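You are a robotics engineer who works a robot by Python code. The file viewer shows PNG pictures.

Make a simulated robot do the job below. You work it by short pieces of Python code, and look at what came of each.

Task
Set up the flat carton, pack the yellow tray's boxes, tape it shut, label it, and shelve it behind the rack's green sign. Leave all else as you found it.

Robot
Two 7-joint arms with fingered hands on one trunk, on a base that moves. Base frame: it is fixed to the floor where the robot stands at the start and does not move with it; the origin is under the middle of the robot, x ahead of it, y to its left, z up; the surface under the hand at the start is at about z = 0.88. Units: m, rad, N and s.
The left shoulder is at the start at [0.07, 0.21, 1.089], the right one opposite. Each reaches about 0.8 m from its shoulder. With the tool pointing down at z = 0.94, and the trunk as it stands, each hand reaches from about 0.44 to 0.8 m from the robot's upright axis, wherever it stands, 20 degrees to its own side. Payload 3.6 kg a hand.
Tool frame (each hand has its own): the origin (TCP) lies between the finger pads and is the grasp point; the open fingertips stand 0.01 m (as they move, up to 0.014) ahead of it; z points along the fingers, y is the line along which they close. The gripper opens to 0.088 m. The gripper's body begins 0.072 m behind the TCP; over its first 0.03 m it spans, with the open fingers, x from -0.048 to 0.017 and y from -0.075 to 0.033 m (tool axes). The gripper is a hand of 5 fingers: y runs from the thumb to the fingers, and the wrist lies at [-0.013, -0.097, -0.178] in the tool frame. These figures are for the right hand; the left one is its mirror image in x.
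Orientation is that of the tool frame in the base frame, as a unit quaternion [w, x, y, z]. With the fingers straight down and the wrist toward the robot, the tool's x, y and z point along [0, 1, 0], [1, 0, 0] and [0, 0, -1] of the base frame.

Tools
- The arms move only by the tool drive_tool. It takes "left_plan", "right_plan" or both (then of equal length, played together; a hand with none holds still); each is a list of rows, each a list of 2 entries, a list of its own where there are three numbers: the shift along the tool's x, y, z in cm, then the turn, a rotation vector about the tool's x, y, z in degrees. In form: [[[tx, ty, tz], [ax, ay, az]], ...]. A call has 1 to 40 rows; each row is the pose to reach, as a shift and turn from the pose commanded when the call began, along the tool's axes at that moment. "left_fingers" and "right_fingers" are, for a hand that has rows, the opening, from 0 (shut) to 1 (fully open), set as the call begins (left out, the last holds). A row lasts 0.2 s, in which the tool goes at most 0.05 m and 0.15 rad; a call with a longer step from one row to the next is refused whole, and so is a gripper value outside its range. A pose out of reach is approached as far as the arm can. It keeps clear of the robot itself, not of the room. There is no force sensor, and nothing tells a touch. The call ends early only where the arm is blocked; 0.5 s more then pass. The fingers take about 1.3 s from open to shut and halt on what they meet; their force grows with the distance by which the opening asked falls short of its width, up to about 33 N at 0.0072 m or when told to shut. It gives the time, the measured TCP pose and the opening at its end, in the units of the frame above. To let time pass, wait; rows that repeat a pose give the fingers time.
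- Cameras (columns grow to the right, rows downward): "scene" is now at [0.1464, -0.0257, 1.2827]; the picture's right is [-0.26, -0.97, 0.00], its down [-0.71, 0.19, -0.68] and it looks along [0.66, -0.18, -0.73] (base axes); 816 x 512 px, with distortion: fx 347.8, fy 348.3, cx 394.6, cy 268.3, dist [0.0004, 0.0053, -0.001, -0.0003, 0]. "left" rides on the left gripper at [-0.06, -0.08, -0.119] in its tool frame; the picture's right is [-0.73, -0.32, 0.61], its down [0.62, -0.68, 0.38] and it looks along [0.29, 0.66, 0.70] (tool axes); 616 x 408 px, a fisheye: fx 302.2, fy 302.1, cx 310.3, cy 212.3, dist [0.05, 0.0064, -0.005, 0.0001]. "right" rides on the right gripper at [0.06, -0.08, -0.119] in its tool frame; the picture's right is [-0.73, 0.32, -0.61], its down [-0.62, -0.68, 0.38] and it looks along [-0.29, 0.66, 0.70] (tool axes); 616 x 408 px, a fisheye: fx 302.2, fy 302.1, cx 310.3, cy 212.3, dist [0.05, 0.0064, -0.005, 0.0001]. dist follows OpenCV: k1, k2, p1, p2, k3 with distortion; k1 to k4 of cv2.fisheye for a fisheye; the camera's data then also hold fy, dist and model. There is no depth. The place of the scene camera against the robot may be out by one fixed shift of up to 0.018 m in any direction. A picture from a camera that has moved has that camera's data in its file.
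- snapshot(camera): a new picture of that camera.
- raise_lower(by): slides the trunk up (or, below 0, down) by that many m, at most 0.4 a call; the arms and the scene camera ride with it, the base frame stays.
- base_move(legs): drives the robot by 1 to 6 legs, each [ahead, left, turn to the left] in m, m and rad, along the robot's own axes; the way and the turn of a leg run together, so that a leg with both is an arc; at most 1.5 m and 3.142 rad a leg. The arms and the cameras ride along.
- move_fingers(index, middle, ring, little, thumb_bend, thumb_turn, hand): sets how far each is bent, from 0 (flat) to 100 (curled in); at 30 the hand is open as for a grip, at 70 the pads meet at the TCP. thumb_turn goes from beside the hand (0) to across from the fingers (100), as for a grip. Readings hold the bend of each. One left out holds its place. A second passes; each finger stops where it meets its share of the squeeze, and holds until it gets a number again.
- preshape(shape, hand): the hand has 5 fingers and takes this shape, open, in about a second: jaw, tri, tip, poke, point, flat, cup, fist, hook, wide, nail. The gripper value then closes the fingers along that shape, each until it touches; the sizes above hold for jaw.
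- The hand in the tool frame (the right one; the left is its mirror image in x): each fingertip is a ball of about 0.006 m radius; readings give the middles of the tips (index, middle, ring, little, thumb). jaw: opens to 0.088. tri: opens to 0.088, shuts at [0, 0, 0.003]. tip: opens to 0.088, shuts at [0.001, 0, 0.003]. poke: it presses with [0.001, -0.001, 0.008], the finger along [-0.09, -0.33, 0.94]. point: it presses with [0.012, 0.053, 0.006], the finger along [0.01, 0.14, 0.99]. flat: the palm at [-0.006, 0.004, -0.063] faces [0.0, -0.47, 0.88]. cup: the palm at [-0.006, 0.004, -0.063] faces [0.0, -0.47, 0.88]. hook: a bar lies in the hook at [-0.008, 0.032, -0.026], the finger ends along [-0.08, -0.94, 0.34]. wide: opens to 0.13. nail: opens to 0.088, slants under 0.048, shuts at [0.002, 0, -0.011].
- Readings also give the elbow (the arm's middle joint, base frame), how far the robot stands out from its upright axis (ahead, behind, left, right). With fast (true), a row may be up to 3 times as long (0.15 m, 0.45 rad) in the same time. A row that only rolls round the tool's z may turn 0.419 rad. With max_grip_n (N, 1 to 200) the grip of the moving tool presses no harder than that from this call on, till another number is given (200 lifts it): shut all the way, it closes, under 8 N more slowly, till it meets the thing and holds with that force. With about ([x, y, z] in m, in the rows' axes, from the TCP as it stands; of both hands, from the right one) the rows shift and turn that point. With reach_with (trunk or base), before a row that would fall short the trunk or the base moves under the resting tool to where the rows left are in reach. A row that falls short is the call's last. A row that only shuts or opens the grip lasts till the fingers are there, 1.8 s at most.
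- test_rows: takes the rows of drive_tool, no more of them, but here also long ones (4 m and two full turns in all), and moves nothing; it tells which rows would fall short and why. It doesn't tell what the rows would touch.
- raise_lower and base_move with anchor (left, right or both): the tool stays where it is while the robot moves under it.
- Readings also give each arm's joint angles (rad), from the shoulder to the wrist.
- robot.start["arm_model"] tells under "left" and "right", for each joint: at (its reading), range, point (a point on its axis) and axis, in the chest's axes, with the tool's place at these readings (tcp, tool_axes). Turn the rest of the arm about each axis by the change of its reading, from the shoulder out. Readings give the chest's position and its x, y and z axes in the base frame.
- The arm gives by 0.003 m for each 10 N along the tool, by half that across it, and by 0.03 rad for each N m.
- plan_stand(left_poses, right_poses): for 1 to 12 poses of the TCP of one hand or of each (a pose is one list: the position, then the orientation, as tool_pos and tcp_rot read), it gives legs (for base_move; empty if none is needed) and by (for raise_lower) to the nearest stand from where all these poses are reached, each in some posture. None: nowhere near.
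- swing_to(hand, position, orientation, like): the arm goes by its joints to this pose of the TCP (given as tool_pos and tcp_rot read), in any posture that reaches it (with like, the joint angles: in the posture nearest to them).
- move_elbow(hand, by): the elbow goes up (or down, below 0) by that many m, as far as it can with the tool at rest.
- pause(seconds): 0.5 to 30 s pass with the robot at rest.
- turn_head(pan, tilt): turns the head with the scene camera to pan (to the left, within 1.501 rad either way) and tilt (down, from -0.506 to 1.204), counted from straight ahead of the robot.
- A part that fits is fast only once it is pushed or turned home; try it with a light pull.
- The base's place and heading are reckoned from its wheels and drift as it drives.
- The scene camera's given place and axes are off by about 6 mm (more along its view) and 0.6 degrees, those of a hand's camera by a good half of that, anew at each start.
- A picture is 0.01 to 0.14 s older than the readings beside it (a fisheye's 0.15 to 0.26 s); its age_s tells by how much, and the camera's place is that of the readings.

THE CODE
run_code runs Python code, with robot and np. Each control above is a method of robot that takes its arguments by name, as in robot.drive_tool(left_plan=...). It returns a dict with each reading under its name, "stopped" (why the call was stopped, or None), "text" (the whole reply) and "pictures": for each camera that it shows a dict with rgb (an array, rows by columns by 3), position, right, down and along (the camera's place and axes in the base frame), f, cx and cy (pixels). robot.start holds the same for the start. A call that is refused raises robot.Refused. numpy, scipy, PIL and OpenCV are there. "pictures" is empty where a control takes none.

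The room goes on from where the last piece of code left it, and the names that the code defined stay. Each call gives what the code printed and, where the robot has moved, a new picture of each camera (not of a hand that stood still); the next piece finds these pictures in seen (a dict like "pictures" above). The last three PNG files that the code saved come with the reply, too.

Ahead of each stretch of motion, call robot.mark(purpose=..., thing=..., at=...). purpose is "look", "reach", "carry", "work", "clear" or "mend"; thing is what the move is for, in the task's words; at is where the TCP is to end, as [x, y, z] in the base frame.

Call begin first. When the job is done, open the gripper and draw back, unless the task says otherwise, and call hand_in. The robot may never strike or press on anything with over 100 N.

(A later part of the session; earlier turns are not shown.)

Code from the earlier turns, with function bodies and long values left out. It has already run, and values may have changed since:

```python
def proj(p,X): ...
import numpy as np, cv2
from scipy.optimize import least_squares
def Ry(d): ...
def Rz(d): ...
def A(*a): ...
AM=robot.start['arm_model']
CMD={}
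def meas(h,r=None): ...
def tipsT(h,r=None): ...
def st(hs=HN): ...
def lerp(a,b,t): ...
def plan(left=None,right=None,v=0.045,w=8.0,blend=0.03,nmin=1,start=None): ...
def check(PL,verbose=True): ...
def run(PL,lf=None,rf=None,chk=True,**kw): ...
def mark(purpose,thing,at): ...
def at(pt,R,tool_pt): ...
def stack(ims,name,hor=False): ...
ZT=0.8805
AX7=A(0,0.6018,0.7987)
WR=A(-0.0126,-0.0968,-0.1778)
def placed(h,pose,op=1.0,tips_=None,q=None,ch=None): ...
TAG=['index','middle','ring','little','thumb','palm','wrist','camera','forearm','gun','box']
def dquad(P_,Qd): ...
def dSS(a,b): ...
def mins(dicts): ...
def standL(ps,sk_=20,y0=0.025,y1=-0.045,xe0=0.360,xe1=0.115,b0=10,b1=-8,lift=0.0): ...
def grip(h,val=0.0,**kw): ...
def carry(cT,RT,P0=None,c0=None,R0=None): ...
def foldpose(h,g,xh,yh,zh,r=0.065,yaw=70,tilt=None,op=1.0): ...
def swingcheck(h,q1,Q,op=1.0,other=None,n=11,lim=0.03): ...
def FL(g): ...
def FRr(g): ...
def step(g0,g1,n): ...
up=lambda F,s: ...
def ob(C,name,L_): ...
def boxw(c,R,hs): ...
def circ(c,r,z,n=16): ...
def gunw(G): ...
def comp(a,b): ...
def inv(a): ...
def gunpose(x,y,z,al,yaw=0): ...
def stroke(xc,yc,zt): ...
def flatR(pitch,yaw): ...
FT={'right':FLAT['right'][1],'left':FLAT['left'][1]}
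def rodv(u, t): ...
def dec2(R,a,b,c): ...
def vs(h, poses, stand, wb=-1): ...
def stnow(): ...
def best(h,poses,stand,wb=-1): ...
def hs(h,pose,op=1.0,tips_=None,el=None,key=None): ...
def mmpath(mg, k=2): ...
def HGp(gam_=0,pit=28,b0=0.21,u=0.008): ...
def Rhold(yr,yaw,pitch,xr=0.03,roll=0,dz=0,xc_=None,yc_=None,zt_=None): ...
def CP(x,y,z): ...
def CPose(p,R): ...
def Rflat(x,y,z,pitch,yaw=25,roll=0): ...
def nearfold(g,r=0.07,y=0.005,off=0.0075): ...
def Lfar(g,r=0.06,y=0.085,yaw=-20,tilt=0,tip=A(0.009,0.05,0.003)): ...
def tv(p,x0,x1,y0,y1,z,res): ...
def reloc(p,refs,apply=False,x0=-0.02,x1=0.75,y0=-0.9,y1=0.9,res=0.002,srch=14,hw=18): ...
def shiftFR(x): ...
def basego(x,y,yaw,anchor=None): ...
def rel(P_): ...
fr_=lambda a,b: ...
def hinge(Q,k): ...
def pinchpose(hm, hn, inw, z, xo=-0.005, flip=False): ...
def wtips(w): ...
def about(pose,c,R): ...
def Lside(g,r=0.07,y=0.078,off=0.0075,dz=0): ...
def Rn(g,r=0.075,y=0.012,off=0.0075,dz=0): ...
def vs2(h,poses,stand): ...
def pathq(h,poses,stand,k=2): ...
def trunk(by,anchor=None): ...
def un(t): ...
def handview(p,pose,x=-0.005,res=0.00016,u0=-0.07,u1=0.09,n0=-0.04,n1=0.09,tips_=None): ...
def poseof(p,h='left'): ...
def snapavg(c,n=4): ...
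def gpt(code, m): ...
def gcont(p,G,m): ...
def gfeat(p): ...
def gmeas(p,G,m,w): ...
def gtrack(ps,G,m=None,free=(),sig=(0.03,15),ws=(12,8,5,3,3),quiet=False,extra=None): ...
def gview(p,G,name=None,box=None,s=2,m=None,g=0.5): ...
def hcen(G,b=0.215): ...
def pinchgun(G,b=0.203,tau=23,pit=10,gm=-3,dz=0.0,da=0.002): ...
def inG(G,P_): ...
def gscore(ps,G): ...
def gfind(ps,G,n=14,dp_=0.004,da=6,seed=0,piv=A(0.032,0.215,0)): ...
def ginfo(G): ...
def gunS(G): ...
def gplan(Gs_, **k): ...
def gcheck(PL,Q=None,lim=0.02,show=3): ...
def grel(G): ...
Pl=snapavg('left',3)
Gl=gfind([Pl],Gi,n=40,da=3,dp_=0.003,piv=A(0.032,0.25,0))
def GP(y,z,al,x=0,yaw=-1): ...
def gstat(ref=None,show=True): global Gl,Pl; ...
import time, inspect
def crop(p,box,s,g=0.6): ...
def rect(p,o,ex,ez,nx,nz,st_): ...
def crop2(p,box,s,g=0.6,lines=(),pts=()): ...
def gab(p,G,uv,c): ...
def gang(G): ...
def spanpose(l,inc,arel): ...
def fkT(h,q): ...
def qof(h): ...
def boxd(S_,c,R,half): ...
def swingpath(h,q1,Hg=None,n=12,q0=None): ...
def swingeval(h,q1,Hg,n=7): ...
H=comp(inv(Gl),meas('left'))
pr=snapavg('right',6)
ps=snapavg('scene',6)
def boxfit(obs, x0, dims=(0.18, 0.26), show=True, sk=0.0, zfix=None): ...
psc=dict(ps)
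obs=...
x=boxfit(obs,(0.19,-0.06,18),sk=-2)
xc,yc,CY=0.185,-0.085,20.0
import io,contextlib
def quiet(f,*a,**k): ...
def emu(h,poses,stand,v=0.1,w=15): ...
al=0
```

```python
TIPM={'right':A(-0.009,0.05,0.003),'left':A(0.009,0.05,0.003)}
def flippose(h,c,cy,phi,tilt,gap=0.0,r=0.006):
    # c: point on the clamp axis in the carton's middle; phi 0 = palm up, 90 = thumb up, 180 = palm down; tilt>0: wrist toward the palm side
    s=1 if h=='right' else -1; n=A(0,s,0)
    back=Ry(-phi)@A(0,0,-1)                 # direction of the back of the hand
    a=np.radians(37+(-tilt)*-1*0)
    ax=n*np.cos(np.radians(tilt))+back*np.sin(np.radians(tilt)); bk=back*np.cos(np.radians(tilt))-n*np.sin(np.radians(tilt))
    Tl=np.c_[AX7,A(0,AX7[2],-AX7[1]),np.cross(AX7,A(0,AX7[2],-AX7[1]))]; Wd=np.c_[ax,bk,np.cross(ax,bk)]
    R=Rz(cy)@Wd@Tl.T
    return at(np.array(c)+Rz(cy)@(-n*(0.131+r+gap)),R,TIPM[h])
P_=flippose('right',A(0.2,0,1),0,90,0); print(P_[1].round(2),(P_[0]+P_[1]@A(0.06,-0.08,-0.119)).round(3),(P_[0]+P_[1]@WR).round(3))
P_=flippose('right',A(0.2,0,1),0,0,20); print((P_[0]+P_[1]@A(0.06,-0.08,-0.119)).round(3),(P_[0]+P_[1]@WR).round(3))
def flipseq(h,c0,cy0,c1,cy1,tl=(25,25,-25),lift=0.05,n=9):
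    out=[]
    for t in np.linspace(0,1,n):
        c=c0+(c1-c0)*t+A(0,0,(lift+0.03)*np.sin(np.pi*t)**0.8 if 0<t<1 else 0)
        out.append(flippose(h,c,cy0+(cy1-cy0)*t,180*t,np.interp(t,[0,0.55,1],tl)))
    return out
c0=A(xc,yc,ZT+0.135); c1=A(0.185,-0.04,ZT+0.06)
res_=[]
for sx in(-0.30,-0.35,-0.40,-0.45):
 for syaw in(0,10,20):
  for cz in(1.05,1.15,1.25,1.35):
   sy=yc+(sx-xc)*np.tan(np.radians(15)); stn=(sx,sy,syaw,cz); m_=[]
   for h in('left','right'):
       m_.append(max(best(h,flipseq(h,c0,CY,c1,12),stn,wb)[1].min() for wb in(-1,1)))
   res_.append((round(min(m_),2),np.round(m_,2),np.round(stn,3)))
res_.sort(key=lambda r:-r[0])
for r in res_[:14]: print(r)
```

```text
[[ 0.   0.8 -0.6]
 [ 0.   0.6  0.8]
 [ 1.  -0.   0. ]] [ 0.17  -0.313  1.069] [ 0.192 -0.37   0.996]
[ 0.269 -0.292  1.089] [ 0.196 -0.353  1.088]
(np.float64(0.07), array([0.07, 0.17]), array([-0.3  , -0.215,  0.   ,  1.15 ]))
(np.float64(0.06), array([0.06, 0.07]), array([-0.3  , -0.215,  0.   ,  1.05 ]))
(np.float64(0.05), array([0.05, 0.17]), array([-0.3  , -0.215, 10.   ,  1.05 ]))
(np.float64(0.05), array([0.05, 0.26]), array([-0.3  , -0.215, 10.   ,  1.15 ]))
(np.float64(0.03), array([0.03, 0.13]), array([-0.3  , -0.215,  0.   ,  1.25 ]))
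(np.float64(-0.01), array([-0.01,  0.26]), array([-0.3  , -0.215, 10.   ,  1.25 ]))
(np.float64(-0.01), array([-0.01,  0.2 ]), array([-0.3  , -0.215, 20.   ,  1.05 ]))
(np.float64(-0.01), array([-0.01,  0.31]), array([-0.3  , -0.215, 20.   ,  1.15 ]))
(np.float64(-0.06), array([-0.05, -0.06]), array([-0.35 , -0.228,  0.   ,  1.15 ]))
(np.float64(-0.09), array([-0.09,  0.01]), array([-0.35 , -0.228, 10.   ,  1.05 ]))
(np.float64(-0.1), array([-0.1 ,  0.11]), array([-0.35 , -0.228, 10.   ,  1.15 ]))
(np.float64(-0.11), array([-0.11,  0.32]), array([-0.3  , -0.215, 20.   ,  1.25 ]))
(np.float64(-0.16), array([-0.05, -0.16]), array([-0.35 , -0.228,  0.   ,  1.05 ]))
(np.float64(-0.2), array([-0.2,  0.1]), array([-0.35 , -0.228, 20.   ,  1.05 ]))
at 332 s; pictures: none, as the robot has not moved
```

```python
TL=np.arange(-30,61,15)
def flipscan(h,c0,cy0,c1,cy1,phi0,stn,n=7,dxm=0.0,wbs=(-1,1),lift=0.07):
    Ps=[]; ok=[]
    for t in np.linspace(0,1,n):
        s=np.sin(np.pi*t)**0.8 if 0<t<1 else 0
        c=c0+(c1-c0)*t+A(dxm*s,0,lift*s)
        for tl in TL:
            P_=flippose(h,c,cy0+(cy1-cy0)*t,phi0+180*t,tl); Ps.append(P_)
            w=P_[0]+P_[1]@AM[h]['wt']; cm=P_[0]+P_[1]@A(0.066*(1 if h=='right' else -1),-0.088,-0.128)
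            ok.append(w[2]>ZT+0.06 and cm[2]>ZT+0.03)
    out=[]
    for wb in wbs:
        q,mg,el,w=vs(h,Ps,stn,wb); mg=np.where(el[...,2]>ZT+0.07,mg,-9); m=np.where(ok,mg.max(1),-9).reshape(n,len(TL)); out.append((m.max(1).min(),wb,TL[m.argmax(1)],m.max(1).round(2)))
    return max(out,key=lambda o:o[0])
res_=[]; t0=time.time()
for phi0 in(-110,-90,-60,-30,0):
 for sx in(-0.33,-0.40):
  for syaw in(5,18):
   for cz in(1.12,1.25):
    sy=yc+0.02+(sx-xc)*np.tan(np.radians(16)); stn=(sx,sy,syaw,cz); m_=[flipscan(h,c0,CY,c1,12,phi0,stn,dxm=-0.05) for h in('left','right')]
    res_.append((round(min(m[0] for m in m_),2),phi0,np.round(stn,3),m_))
res_.sort(key=lambda r:-r[0]); print(time.time()-t0)
for r in res_[:10]: print(r[:3],[(m[1],m[2].tolist(),m[3].tolist()) for m in r[3]])
```

```text
3.706223487854004
(np.float64(0.37), -110, array([-0.33 , -0.213, 18.   ,  1.12 ])) [(1, [-15, -15, -30, -30, 30, 30, 45], [0.75, 0.68, 0.58, 0.37, 0.42, 0.67, 0.56]), (1, [-30, -30, -30, -30, 30, 15, 30], [0.71, 0.54, 0.58, 0.46, 0.56, 0.65, 0.5])]
(np.float64(0.33), -110, array([-0.33 , -0.213,  5.   ,  1.12 ])) [(1, [-15, -15, -15, -30, 30, 30, 30], [0.59, 0.53, 0.55, 0.36, 0.33, 0.55, 0.51]), (1, [-30, -30, -30, -30, 30, 15, 30], [0.77, 0.72, 0.73, 0.42, 0.56, 0.67, 0.68])]
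(np.float64(0.26), -110, array([-0.4  , -0.233,  5.   ,  1.12 ])) [(1, [-15, -15, -30, -30, 45, 45, 45], [0.67, 0.62, 0.7, 0.28, 0.31, 0.65, 0.69]), (1, [-30, -30, -30, -30, 45, 30, 45], [0.62, 0.75, 0.6, 0.26, 0.43, 0.81, 0.77])]
(np.float64(0.25), -110, array([-0.4  , -0.233, 18.   ,  1.12 ])) [(1, [-30, -30, -30, -30, 45, 45, 45], [0.8, 0.74, 0.7, 0.25, 0.35, 0.73, 0.83]), (1, [-30, -30, -30, -30, 30, 30, 30], [0.7, 0.81, 0.67, 0.35, 0.48, 0.76, 0.72])]
(np.float64(0.24), -110, array([-0.33 , -0.213,  5.   ,  1.25 ])) [(1, [-15, -15, -30, 15, 45, 30, 45], [0.7, 0.6, 0.52, 0.26, 0.52, 0.7, 0.69]), (1, [-30, -30, -30, 15, 30, 30, 45], [0.72, 0.72, 0.49, 0.24, 0.63, 0.78, 0.74])]
(np.float64(0.23), -110, array([-0.33 , -0.213, 18.   ,  1.25 ])) [(1, [-15, -30, -30, 30, 45, 30, 45], [0.68, 0.67, 0.54, 0.23, 0.56, 0.69, 0.72]), (1, [-30, -30, -30, 15, 30, 30, 30], [0.77, 0.75, 0.52, 0.33, 0.67, 0.59, 0.72])]
(np.float64(0.12), 0, array([-0.33 , -0.213,  5.   ,  1.12 ])) [(1, [15, 15, 15, 30, 30, 0, -30], [0.48, 0.55, 0.47, 0.27, 0.5, 0.12, 0.24]), (1, [60, 45, 15, 30, 15, 0, -30], [0.17, 0.64, 0.55, 0.47, 0.65, 0.33, 0.47])]
(np.float64(0.08), 0, array([-0.33 , -0.213, 18.   ,  1.12 ])) [(1, [30, 15, 15, 30, 30, 0, -30], [0.49, 0.62, 0.6, 0.39, 0.64, 0.08, 0.18]), (1, [45, 30, 15, 15, 15, 0, -30], [0.22, 0.58, 0.58, 0.34, 0.63, 0.4, 0.51])]
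(np.float64(0.02), 0, array([-0.33 , -0.213,  5.   ,  1.25 ])) [(1, [30, 15, 15, 15, 30, -30, -30], [0.59, 0.63, 0.47, 0.53, 0.49, 0.02, 0.29]), (1, [60, 45, 30, 30, 30, 0, -30], [0.36, 0.71, 0.66, 0.67, 0.67, 0.16, 0.47])]
(np.float64(0.0), -110, array([-0.4  , -0.233, 18.   ,  1.25 ])) [(1, [-30, -30, -30, 15, 45, 45, 60], [0.99, 0.83, 0.45, 0.0, 0.49, 0.88, 0.9]), (1, [-30, -30, -30, 15, 45, 30, 45], [0.63, 0.66, 0.43, 0.13, 0.59, 0.87, 0.84])]
at 332 s; pictures: none, as the robot has not moved
```

```python
print(FT, np.round((np.array(tipsT('right'))-meas('right')[0])@meas('right')[1],4))
def paddleP(h,c,cy,phi,pit=8,gap=0.0):
    s=1 if h=='right' else -1; n=A(0,s,0); up=Ry(-phi)@A(0,0,1); p_=np.radians(pit)
    fd=-up*np.cos(p_)+n*np.sin(p_); bk=-n*np.cos(p_)-up*np.sin(p_)
    f0=A(0,np.sin(np.radians(62)),np.cos(np.radians(62))); b0=A(0,f0[2],-f0[1])
    R=Rz(cy)@np.c_[fd,bk,np.cross(fd,bk)]@np.c_[f0,b0,np.cross(f0,b0)].T
    return at(np.array(c)+Rz(cy)@(-n*(0.131+gap)),R,FT[h])
Pq=Rflat(0,0,0,8,0); print(((np.array(tipsT('right'))-meas('right')[0])@meas('right')[1]@Pq[1].T+Pq[0]-CP(0,0,0))@Rz(CY))
res_=[]
for sx in(-0.33,-0.38,-0.43):
 for syaw in(0,10,20):
  for dy in(0,0.06):
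   for cz in(1.15,1.27,1.38):
    sy=yc+dy+(sx-xc)*np.tan(np.radians(syaw)); stn=(sx,sy,syaw,cz); m_=[]
    for h in('left','right'):
        Ps=[paddleP(h,A(xc,yc,ZT+z),CY,ph) for ph,z in((-5,0.135),(40,0.17),(85,0.09),(-5,0.09),(85,0.06))]
        m_.append([best(h,Ps,stn,wb)[1].min().round(2) for wb in(-1,1)])
    res_.append((min(m_[0][0],m_[1][0]),min(max(m_[0]),max(m_[1])),np.round(stn,3),m_))
res_.sort(key=lambda r:-r[0])
for r in res_[:10]: print(r)
res_.sort(key=lambda r:-r[1])
for r in res_[:6]: print(r)
```

```text
{'right': array([-0.0092,  0.0886, -0.0154]), 'left': array([ 0.0092,  0.0886, -0.0154])} [[ 0.0097  0.0799 -0.0203]
 [-0.0091  0.0896 -0.016 ]
 [-0.0271  0.0818 -0.0203]
 [-0.046   0.0633 -0.0301]
 [ 0.0342  0.0483 -0.0397]]
[[-0.0099  0.0189  0.0016]
 [ 0.0007  0.0001  0.0009]
 [-0.0081 -0.0179  0.0023]
 [-0.0288 -0.0368  0.0052]
 [-0.0462  0.0434  0.0091]]
(np.float64(0.46), np.float64(0.48), array([-0.33 , -0.272, 20.   ,  1.38 ]), [[np.float64(0.46), np.float64(0.48)], [np.float64(0.46), np.float64(0.49)]])
(np.float64(0.42), np.float64(0.42), array([-0.33 , -0.212, 20.   ,  1.38 ]), [[np.float64(0.42), np.float64(0.39)], [np.float64(0.44), np.float64(0.44)]])
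(np.float64(0.35), np.float64(0.35), array([-0.33 , -0.272, 20.   ,  1.27 ]), [[np.float64(0.35), np.float64(0.35)], [np.float64(0.36), np.float64(0.36)]])
(np.float64(0.34), np.float64(0.34), array([-0.38 , -0.231, 20.   ,  1.38 ]), [[np.float64(0.43), np.float64(0.45)], [np.float64(0.34), np.float64(0.34)]])
(np.float64(0.33), np.float64(0.36), array([-0.38 , -0.291, 20.   ,  1.38 ]), [[np.float64(0.33), np.float64(0.36)], [np.float64(0.33), np.float64(0.36)]])
(np.float64(0.29), np.float64(0.29), array([-0.33 , -0.212, 20.   ,  1.27 ]), [[np.float64(0.29), np.float64(0.29)], [np.float64(0.3), np.float64(0.3)]])
(np.float64(0.27), np.float64(0.27), array([-0.33 , -0.176, 10.   ,  1.38 ]), [[np.float64(0.27), np.float64(0.24)], [np.float64(0.38), np.float64(0.38)]])
(np.float64(0.27), np.float64(0.27), array([-0.33 , -0.116, 10.   ,  1.38 ]), [[np.float64(0.27), np.float64(0.06)], [np.float64(0.35), np.float64(0.35)]])
(np.float64(0.23), np.float64(0.27), array([-0.38 , -0.291, 20.   ,  1.27 ]), [[np.float64(0.23), np.float64(0.27)], [np.float64(0.23), np.float64(0.27)]])
(np.float64(0.23), np.float64(0.27), array([-0.38 , -0.231, 20.   ,  1.27 ]), [[np.float64(0.35), np.float64(0.39)], [np.float64(0.23), np.float64(0.27)]])
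(np.float64(0.46), np.float64(0.48), array([-0.33 , -0.272, 20.   ,  1.38 ]), [[np.float64(0.46), np.float64(0.48)], [np.float64(0.46), np.float64(0.49)]])
(np.float64(0.42), np.float64(0.42), array([-0.33 , -0.212, 20.   ,  1.38 ]), [[np.float64(0.42), np.float64(0.39)], [np.float64(0.44), np.float64(0.44)]])
(np.float64(0.33), np.float64(0.36), array([-0.38 , -0.291, 20.   ,  1.38 ]), [[np.float64(0.33), np.float64(0.36)], [np.float64(0.33), np.float64(0.36)]])
(np.float64(0.35), np.float64(0.35), array([-0.33 , -0.272, 20.   ,  1.27 ]), [[np.float64(0.35), np.float64(0.35)], [np.float64(0.36), np.float64(0.36)]])
(np.float64(0.34), np.float64(0.34), array([-0.38 , -0.231, 20.   ,  1.38 ]), [[np.float64(0.43), np.float64(0.45)], [np.float64(0.34), np.float64(0.34)]])
(np.float64(0.29), np.float64(0.29), array([-0.33 , -0.212, 20.   ,  1.27 ]), [[np.float64(0.29), np.float64(0.29)], [np.float64(0.3), np.float64(0.3)]])
at 332 s; pictures: none, as the robot has not moved
```

```python
mark('mend','tape leg on the carton end wall',meas('left')[0])
trunk(1.12-stnow()[3],'both'); st()
gstat(); H=comp(inv(Gl),meas('left'))
al=0; yw_=8
W_=[GP(0.22,-0.005,58,x=0.0,yaw=yw_),GP(0.185,-0.008,25,x=0.0,yaw=yw_),GP(0.160,-0.004,al,x=0,yaw=-1.5)]
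PL=gplan(W_+[GP(0.134,-0.008,al,x=0,yaw=-1.5),GP(0.134,-0.035,al+1,x=0,yaw=-1.5)],v=0.045,w=8,blend=0.005); print(check(PL))
RS=paddleP('right',CP(0,0,-0.035),CY,80,15,0.004)
PLr=plan(right=[paddleP('right',CP(-0.02,0,-0.02),CY,100,18,0.05),RS]); print(check(PLr), best('right',[RS],stnow())[:3])
```

```text
left moved [0.  0.3 0.4]
right moved [ 0.7 -0.9  1.4]
left p [0.1662 0.1761 1.3229] err mm [ 1.9 -0.8 -0.4] deg [-0.   0.1 -0. ] w 0.0162 bend [88.0, 91.0, 90.0, 88.0, 82.0, 84.0] 
   q [0.23, 2.065, 0.166, 1.677, 2.396, -0.567, -1.909] elbow [-0.27   0.353  1.271]
right p [ 0.1427 -0.3007  1.0406] err mm [ 0.7  2.9 -2.6] deg [ 1.2 -1.1 -0.1] w 0.0807 bend [1.0, 0.0, 0.0, 0.0, 70.0, 0.0] 
   q [1.566, 0.586, -1.361, 1.351, 1.845, -0.864, -0.398] elbow [-0.215 -0.521  1.126]
chest [-0.4521 -0.0923  1.1214] t 334.8
cmd [0.0203 0.2574 0.0217] arm [0.0212 0.2561 0.0214] seen [0.0208 0.2562 0.0208] wrist deg [ 0.   0.1 -0. ] grip deg [0.2 0.2 0.3] score 55
13 rows: every row is in reach
True
15 rows: every row is in reach
True (array([[ 1.1434,  0.4079, -0.9585,  1.2453,  2.1371, -0.7662,  0.6371]]), array([0.6475]), array([[-0.2047, -0.479 ,  1.0172]]))
at 335 s; pictures: scene
```

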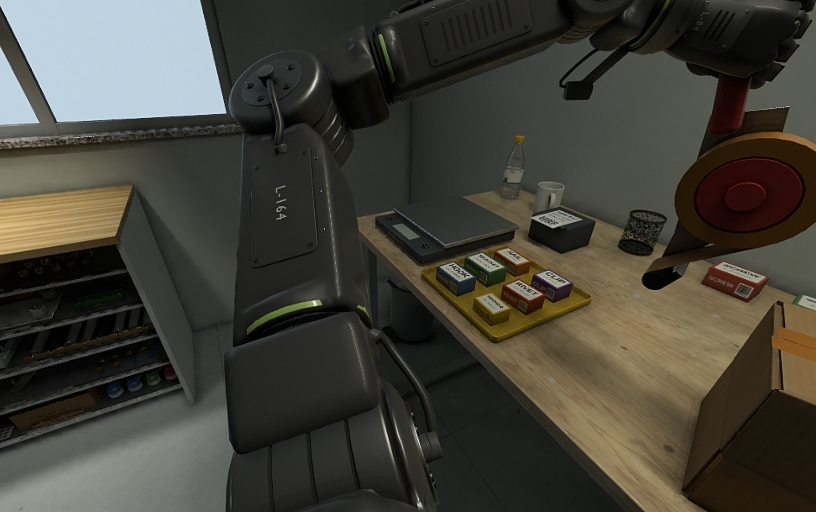

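```python
def tipsL(h): m=meas(h); return (np.array(tipsT(h))-m[0])@m[1]
def cdist(S_):
    d=boxd(S_,CP(0,0,-0.0975),Rz(CY),A(0.09,0.131,0.0975)); i=d.argmin(); return (round(float(d[i]),3),TAG[int(S_[i,4])],round(float((S_[:,2]-S_[:,3]).min()),3))
PL=gplan(W_,v=0.045,w=8,blend=0.02); n=max(len(PL['left']),len(PLr['right']))
PL=gplan(W_,v=0.045,w=8,blend=0.02,nmin=n); PL['right']=plan(right=[paddleP('right',CP(-0.02,0,-0.02),CY,100,18,0.05),RS],nmin=n)['right']
print(n,len(PL['left']),len(PL['right']),check(PL))
tr=tipsL('right'); tl_=tipsL('left')
for a,b in zip(PL['left'],PL['right']): print(cdist(np.vstack([placed('left',a,0,tl_),gunS(comp(a,inv(H)))])),cdist(placed('right',b,1,tr)))
```

```text
15 rows: every row is in reach
15 15 15 True
(0.109, 'gun', 1.082) (0.018, 'index', 1.078)
(0.101, 'gun', 1.076) (0.022, 'index', 1.077)
(0.09, 'gun', 1.069) (0.027, 'index', 1.072)
(0.079, 'gun', 1.062) (0.031, 'index', 1.066)
(0.071, 'gun', 1.059) (0.034, 'index', 1.059)
(0.064, 'gun', 1.059) (0.038, 'index', 1.052)
(0.058, 'gun', 1.058) (0.04, 'index', 1.044)
(0.052, 'gun', 1.057) (0.042, 'index', 1.037)
(0.045, 'gun', 1.057) (0.044, 'index', 1.021)
(0.039, 'gun', 1.057) (0.046, 'index', 1.002)
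(0.034, 'gun', 1.037) (0.046, 'middle', 0.983)
(0.029, 'gun', 1.015) (0.038, 'middle', 0.979)
(0.024, 'gun', 0.991) (0.02, 'middle', 1.001)
(0.02, 'gun', 0.969) (0.006, 'middle', 1.004)
(0.017, 'gun', 0.957) (-0.001, 'middle', 1.004)
at 335 s; pictures: scene
```

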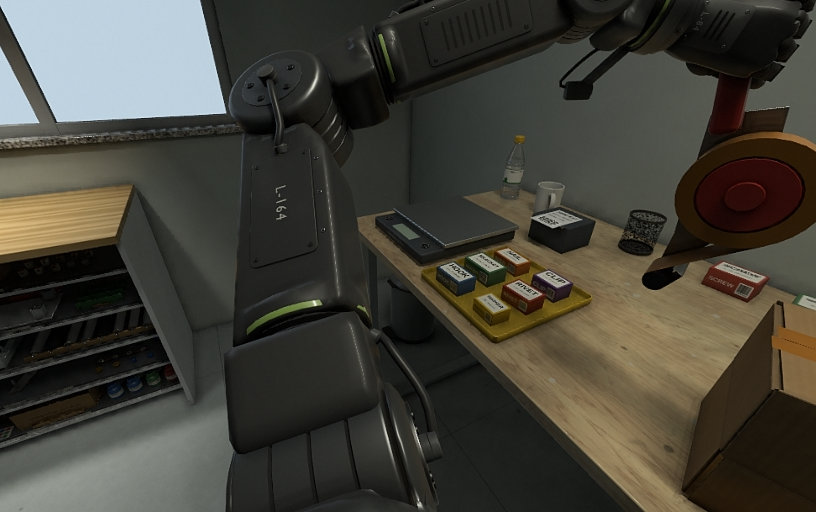

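```python
mark('mend','tape leg on the carton end wall',PL['left'][-1][0])
run(PL); gstat(); st(); print(gang(Gl))
ps=snapavg('scene',6)
stack([crop(ps,(560,230,816,500),4,0.5)],'s.png')
```

```text
cmd [ 0.     0.16  -0.004] arm [ 0.0014  0.1596 -0.0083] seen [-0.0022  0.1623 -0.0139] wrist deg [ 0.8 -0.1  0.2] grip deg [ 1.5  3.4 -0. ] score 49
left p [0.1065 0.29   1.1194] err mm [ 0.7 -0.7 -1.1] deg [0.8 0.2 0.2] w 0.0164 bend [88.0, 92.0, 90.0, 88.0, 82.0, 84.0] 
   q [1.766, 1.911, -2.089, 1.991, 1.501, 1.051, -0.813] elbow [-0.33   0.398  1.092]
right p [ 0.1446 -0.2044  1.0623] err mm [ 0.5  2.  -2.1] deg [ 1. -1.  0.] w 0.0807 bend [0.0, 0.0, 0.0, 0.0, 70.0, 0.0] 
   q [1.211, 0.449, -1.1, 1.262, 2.321, -0.677, 0.536] elbow [-0.207 -0.492  1.031]
chest [-0.4543 -0.0919  1.1188] t 338.5
[ 2.3  3.3 -1.2]
at 339 s; pictures: scene, right, left, s.png
```

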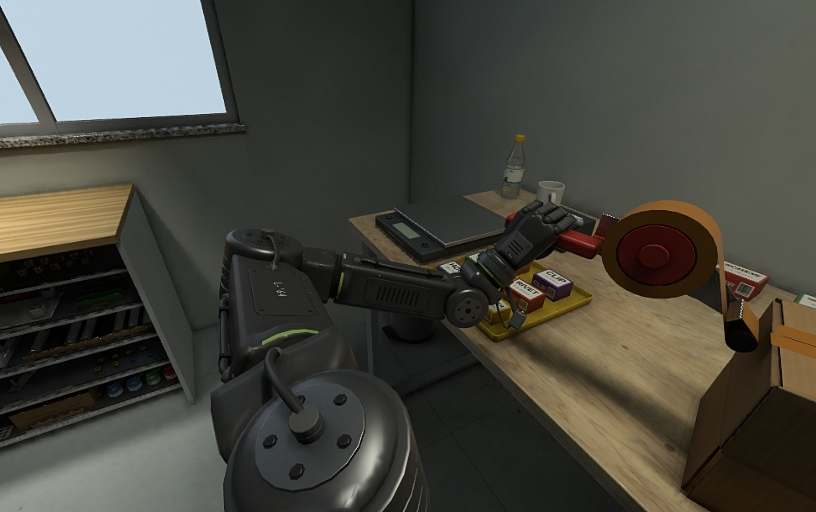

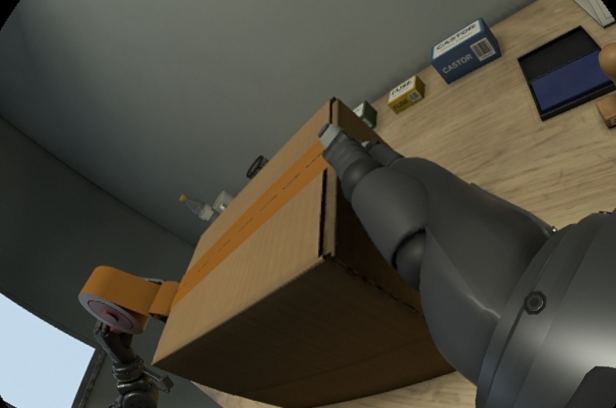

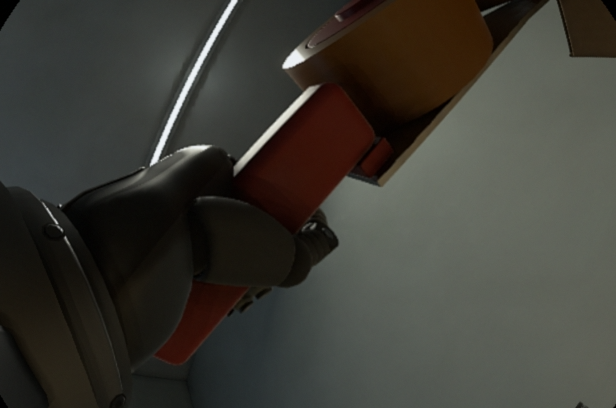

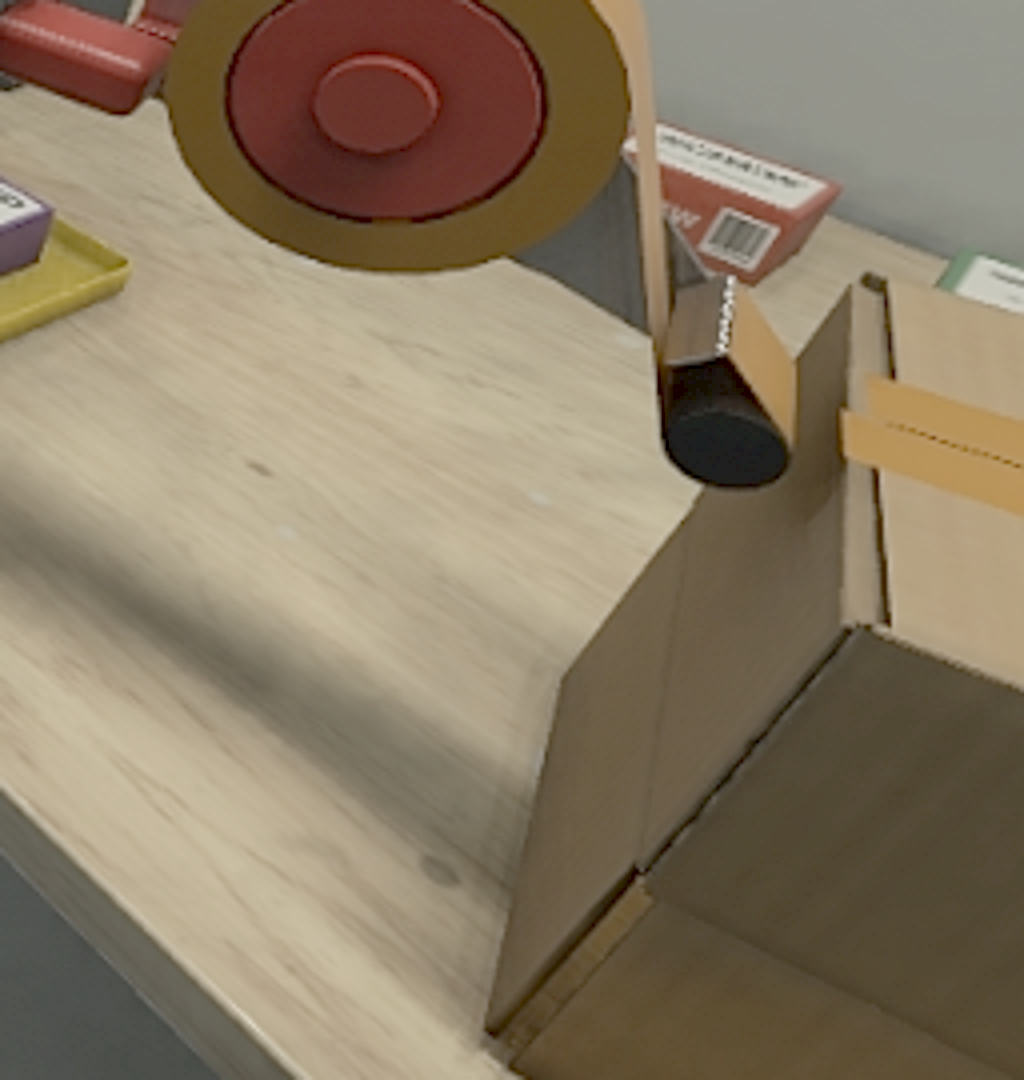

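```python
H=comp(inv(Gl),CMD['left'])
PL=gplan([GP(0.134,-0.010,-2,x=0,yaw=-1.5),GP(0.132,-0.040,-1,x=0,yaw=-1.5)],v=0.008,w=3,blend=0.002)
n=len(PL['left']); RS2=paddleP('right',CP(0,0,-0.035),CY,80,15,-0.003)
PL['right']=[lerp(CMD['right'],RS2,np.clip((i-1)/2,0,1)) for i in range(n)]
print(n,check(PL))
mark('work','tape leg on the carton end wall',PL['left'][-1][0])
run(PL); gstat(); st(); print(gang(Gl))
ps=snapavg('scene',6)
stack([crop(ps,(660,260,816,430),6,0.5)],'s.png')
```

```text
9 rows: every row is in reach
9 True
cmd [ 0.     0.132 -0.04 ] arm [-0.0015  0.1366 -0.0448] seen [-0.0027  0.138  -0.0481] wrist deg [ 1.   0.2 -0.8] grip deg [ 1.2  0.6 -0.1] score 46
left p [0.1155 0.2683 1.0837] err mm [ 0.5  3.3 -1.1] deg [ 0.9  0.5 -0.8] w 0.0164 bend [89.0, 92.0, 90.0, 88.0, 81.0, 85.0] 
   q [1.738, 1.749, -2.253, 1.918, 1.527, 1.333, -0.852] elbow [-0.282  0.394  1.094]
right p [ 0.1459 -0.207   1.0624] err mm [ 4.3 -7.2 -2. ] deg [ 0.2 -1.7 -3.2] w 0.0807 bend [0.0, 0.0, 0.0, 0.0, 70.0, 0.0] 
   q [1.215, 0.478, -1.126, 1.314, 2.285, -0.6, 0.581] elbow [-0.213 -0.497  1.032]
chest [-0.4543 -0.092   1.1188] t 341.0
[ 1.2  0.8 -2.4]
at 341 s; pictures: scene, right, left, s.png
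```

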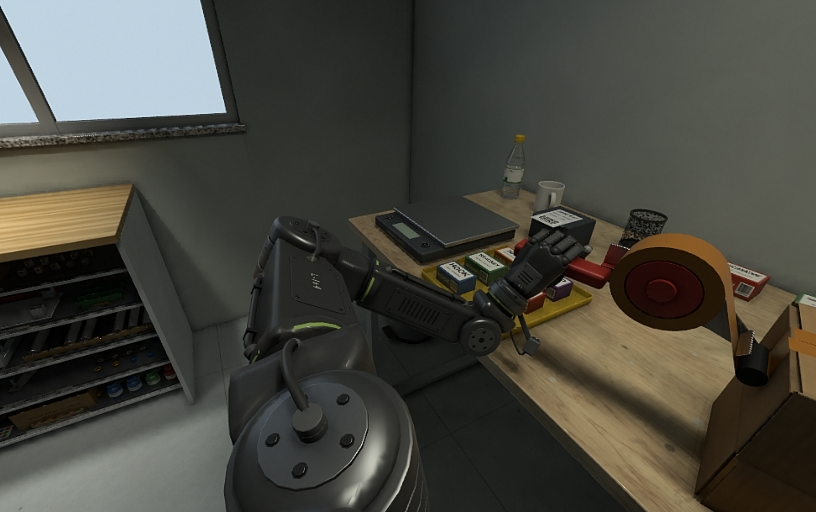

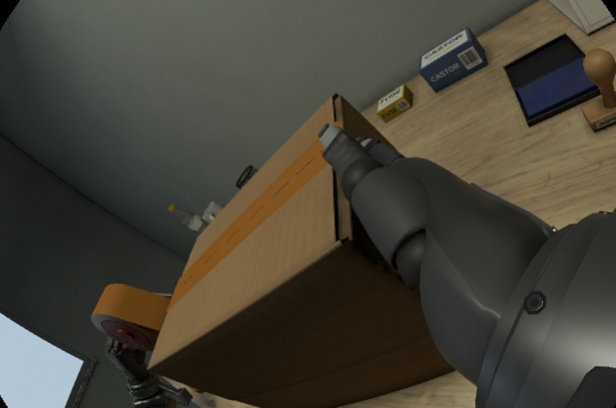

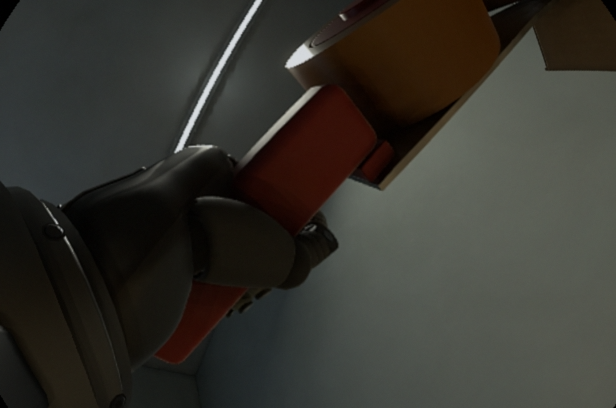

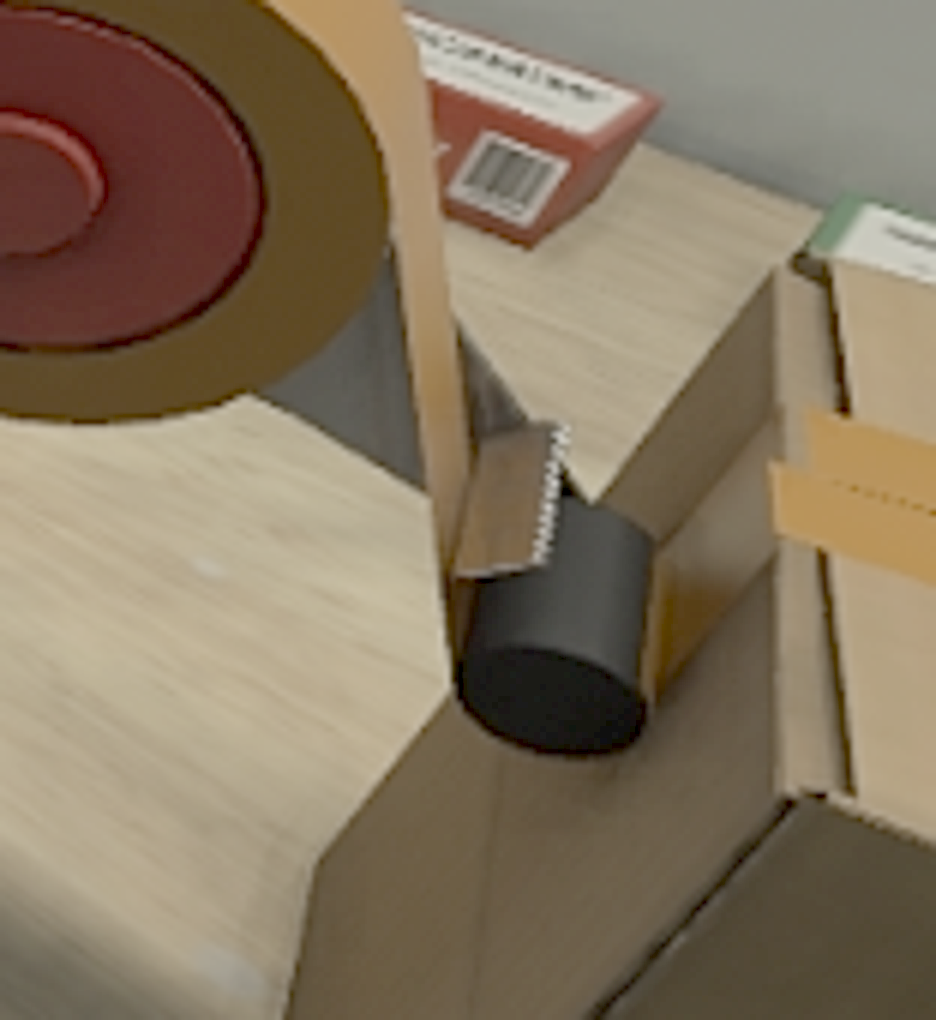

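```python
ps=snapavg('scene',24)
b=(745,305,816,400)
o=-0.011
L=[[CP(-0.024,0.131+o,z),CP(0.024,0.131+o,z)] for z in (0,-0.01,-0.02,-0.03,-0.04,-0.05)]
stack([crop2(ps,b,10,0.6),crop2(ps,b,10,0.6,L)],'s.png',True)
print(gang(Gl),rel(Gl[0]))
```

```text
[ 1.2  0.8 -2.4] [-0.0027  0.138  -0.0481]
at 341 s; pictures: s.png
```

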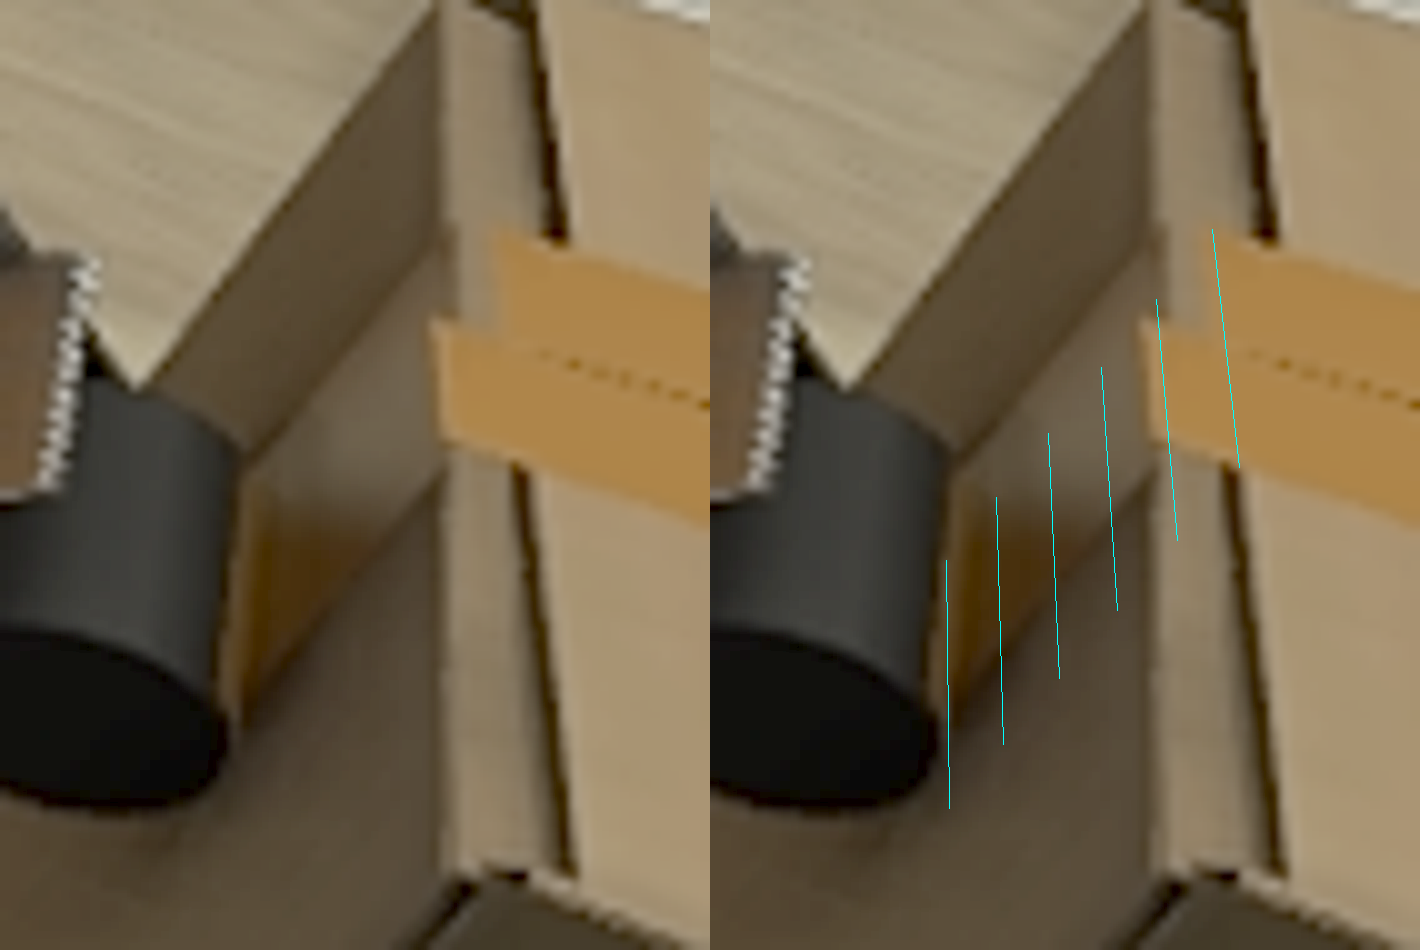

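```python
PL=gplan([GP(0.131,-0.050,2,x=0,yaw=-1.5)],v=0.006,w=3,blend=0.002); n1=len(PL['left'])
G2_=[GP(0.131,-0.050,2,x=0,yaw=-1.5),GP(0.142,-0.052,6,x=0,yaw=-1.5),GP(0.144,-0.052,40,x=0,yaw=-1.5)]
PL=gplan(G2_,v=0.007,w=6,blend=0.002); n=len(PL['left'])
RS3=paddleP('right',CP(0,0,-0.035),CY,80,15,0.006)
PL['right']=[lerp(CMD['right'],RS3,np.clip((i-1)/2,0,1)) for i in range(n)]
print(n,check(PL))
mark('work','cut the tape with the tape gun',PL['left'][-1][0])
run(PL); gstat(); st(); print(gang(Gl))
ps=snapavg('scene',8)
stack([crop(ps,(660,260,816,430),6,0.5)],'s.png')
```

```text
10 rows: every row is in reach
10 True
cmd [ 0.     0.144 -0.052] arm [ 0.0009  0.1447 -0.0514] seen [-0.0031  0.1619 -0.067 ] wrist deg [ 0.1 -0.   0.1] grip deg [ 6.   0.6 -1. ] score 45
left p [0.1387 0.1948 1.2075] err mm [0.4 0.6 0.9] deg [0.1 0.  0.1] w 0.018 bend [90.0, 92.0, 90.0, 88.0, 81.0, 86.0] 
   q [1.763, 1.833, -1.59, 2.086, 1.265, 0.201, -0.878] elbow [-0.305  0.4    1.107]
right p [ 0.1446 -0.205   1.0633] err mm [-0.1  3.3 -1.1] deg [ 1.  -1.1 -0. ] w 0.0002 bend [0.0, 0.0, 3.0, 0.0, 70.0, 0.0] 
   q [1.208, 0.449, -1.091, 1.257, 2.321, -0.686, 0.534] elbow [-0.208 -0.493  1.029]
chest [-0.4541 -0.0919  1.1184] t 344.2
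[46.1  0.8 -2.4]
at 344 s; pictures: scene, right, left, s.png
```

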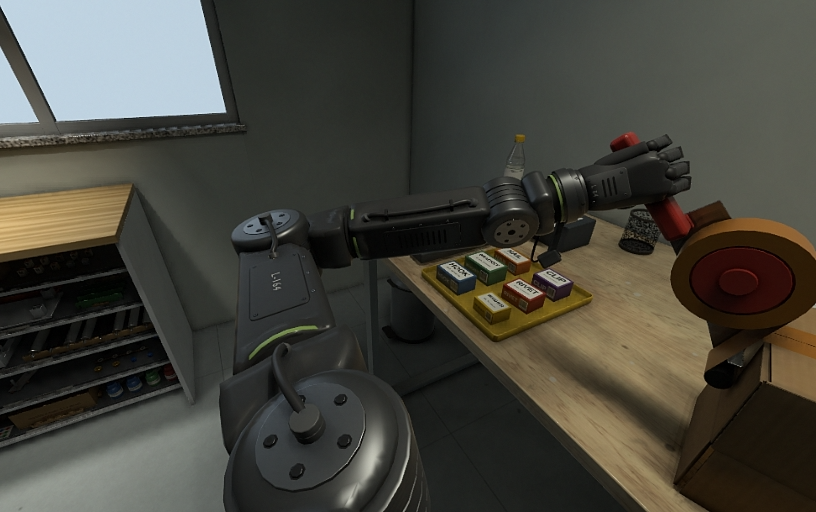

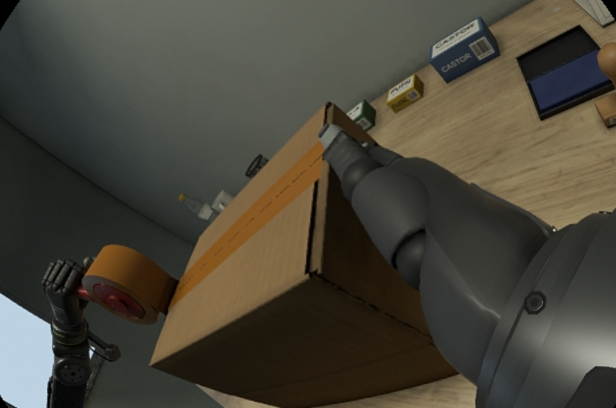

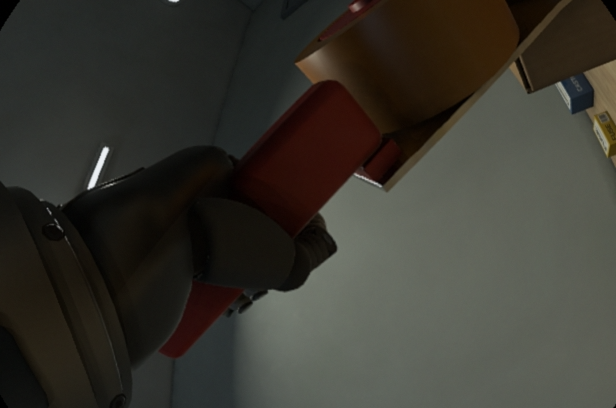

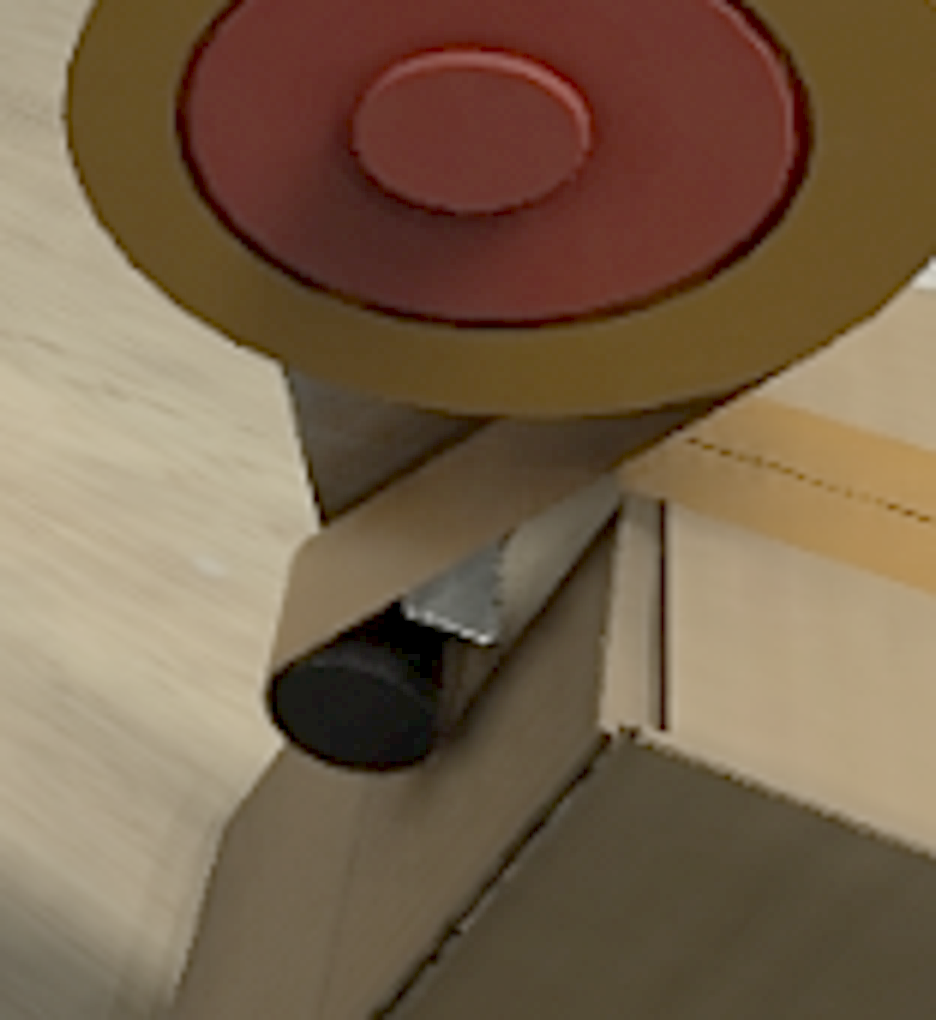

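```python
ginfo(Gl); Gf=gfind([Pl],Gl); print(gang(Gf),rel(Gf[0]),gscore([Pl],Gf))
ps=snapavg('scene',20)
stack([crop(ps,(695,335,775,400),14,0.5)],'s.png')
stack([gview(Pl,Gf,None,(100,0,616,408),2),crop(ps,(590,120,730,250),5,0.5)],'l.png',True)
```

```text
hand in gun: p [ 0.0524  0.226  -0.0477] yaw,tau,pit [-16.6   2.   17.5]
[[ 0.0005  0.23   -0.0192]
 [ 0.0003  0.2445 -0.0178]
 [ 0.002   0.2531 -0.0171]
 [ 0.0071  0.2633 -0.0182]
 [ 0.0243  0.2114 -0.0319]]
handle centre in tool [[-0.0325, 0.0023, -0.0481], [-0.0038, -0.0056, -0.0516], [0.0249, -0.0135, -0.0552]]
gun n [65] med 0.4 p [0.1269 0.066  1.009 ] rot [ 47.5 -76.5 -22.4] {}
[46.   0.7 -2.4] [-0.003   0.1618 -0.067 ] 44.29325986996452
at 344 s; pictures: s.png, l.png
```

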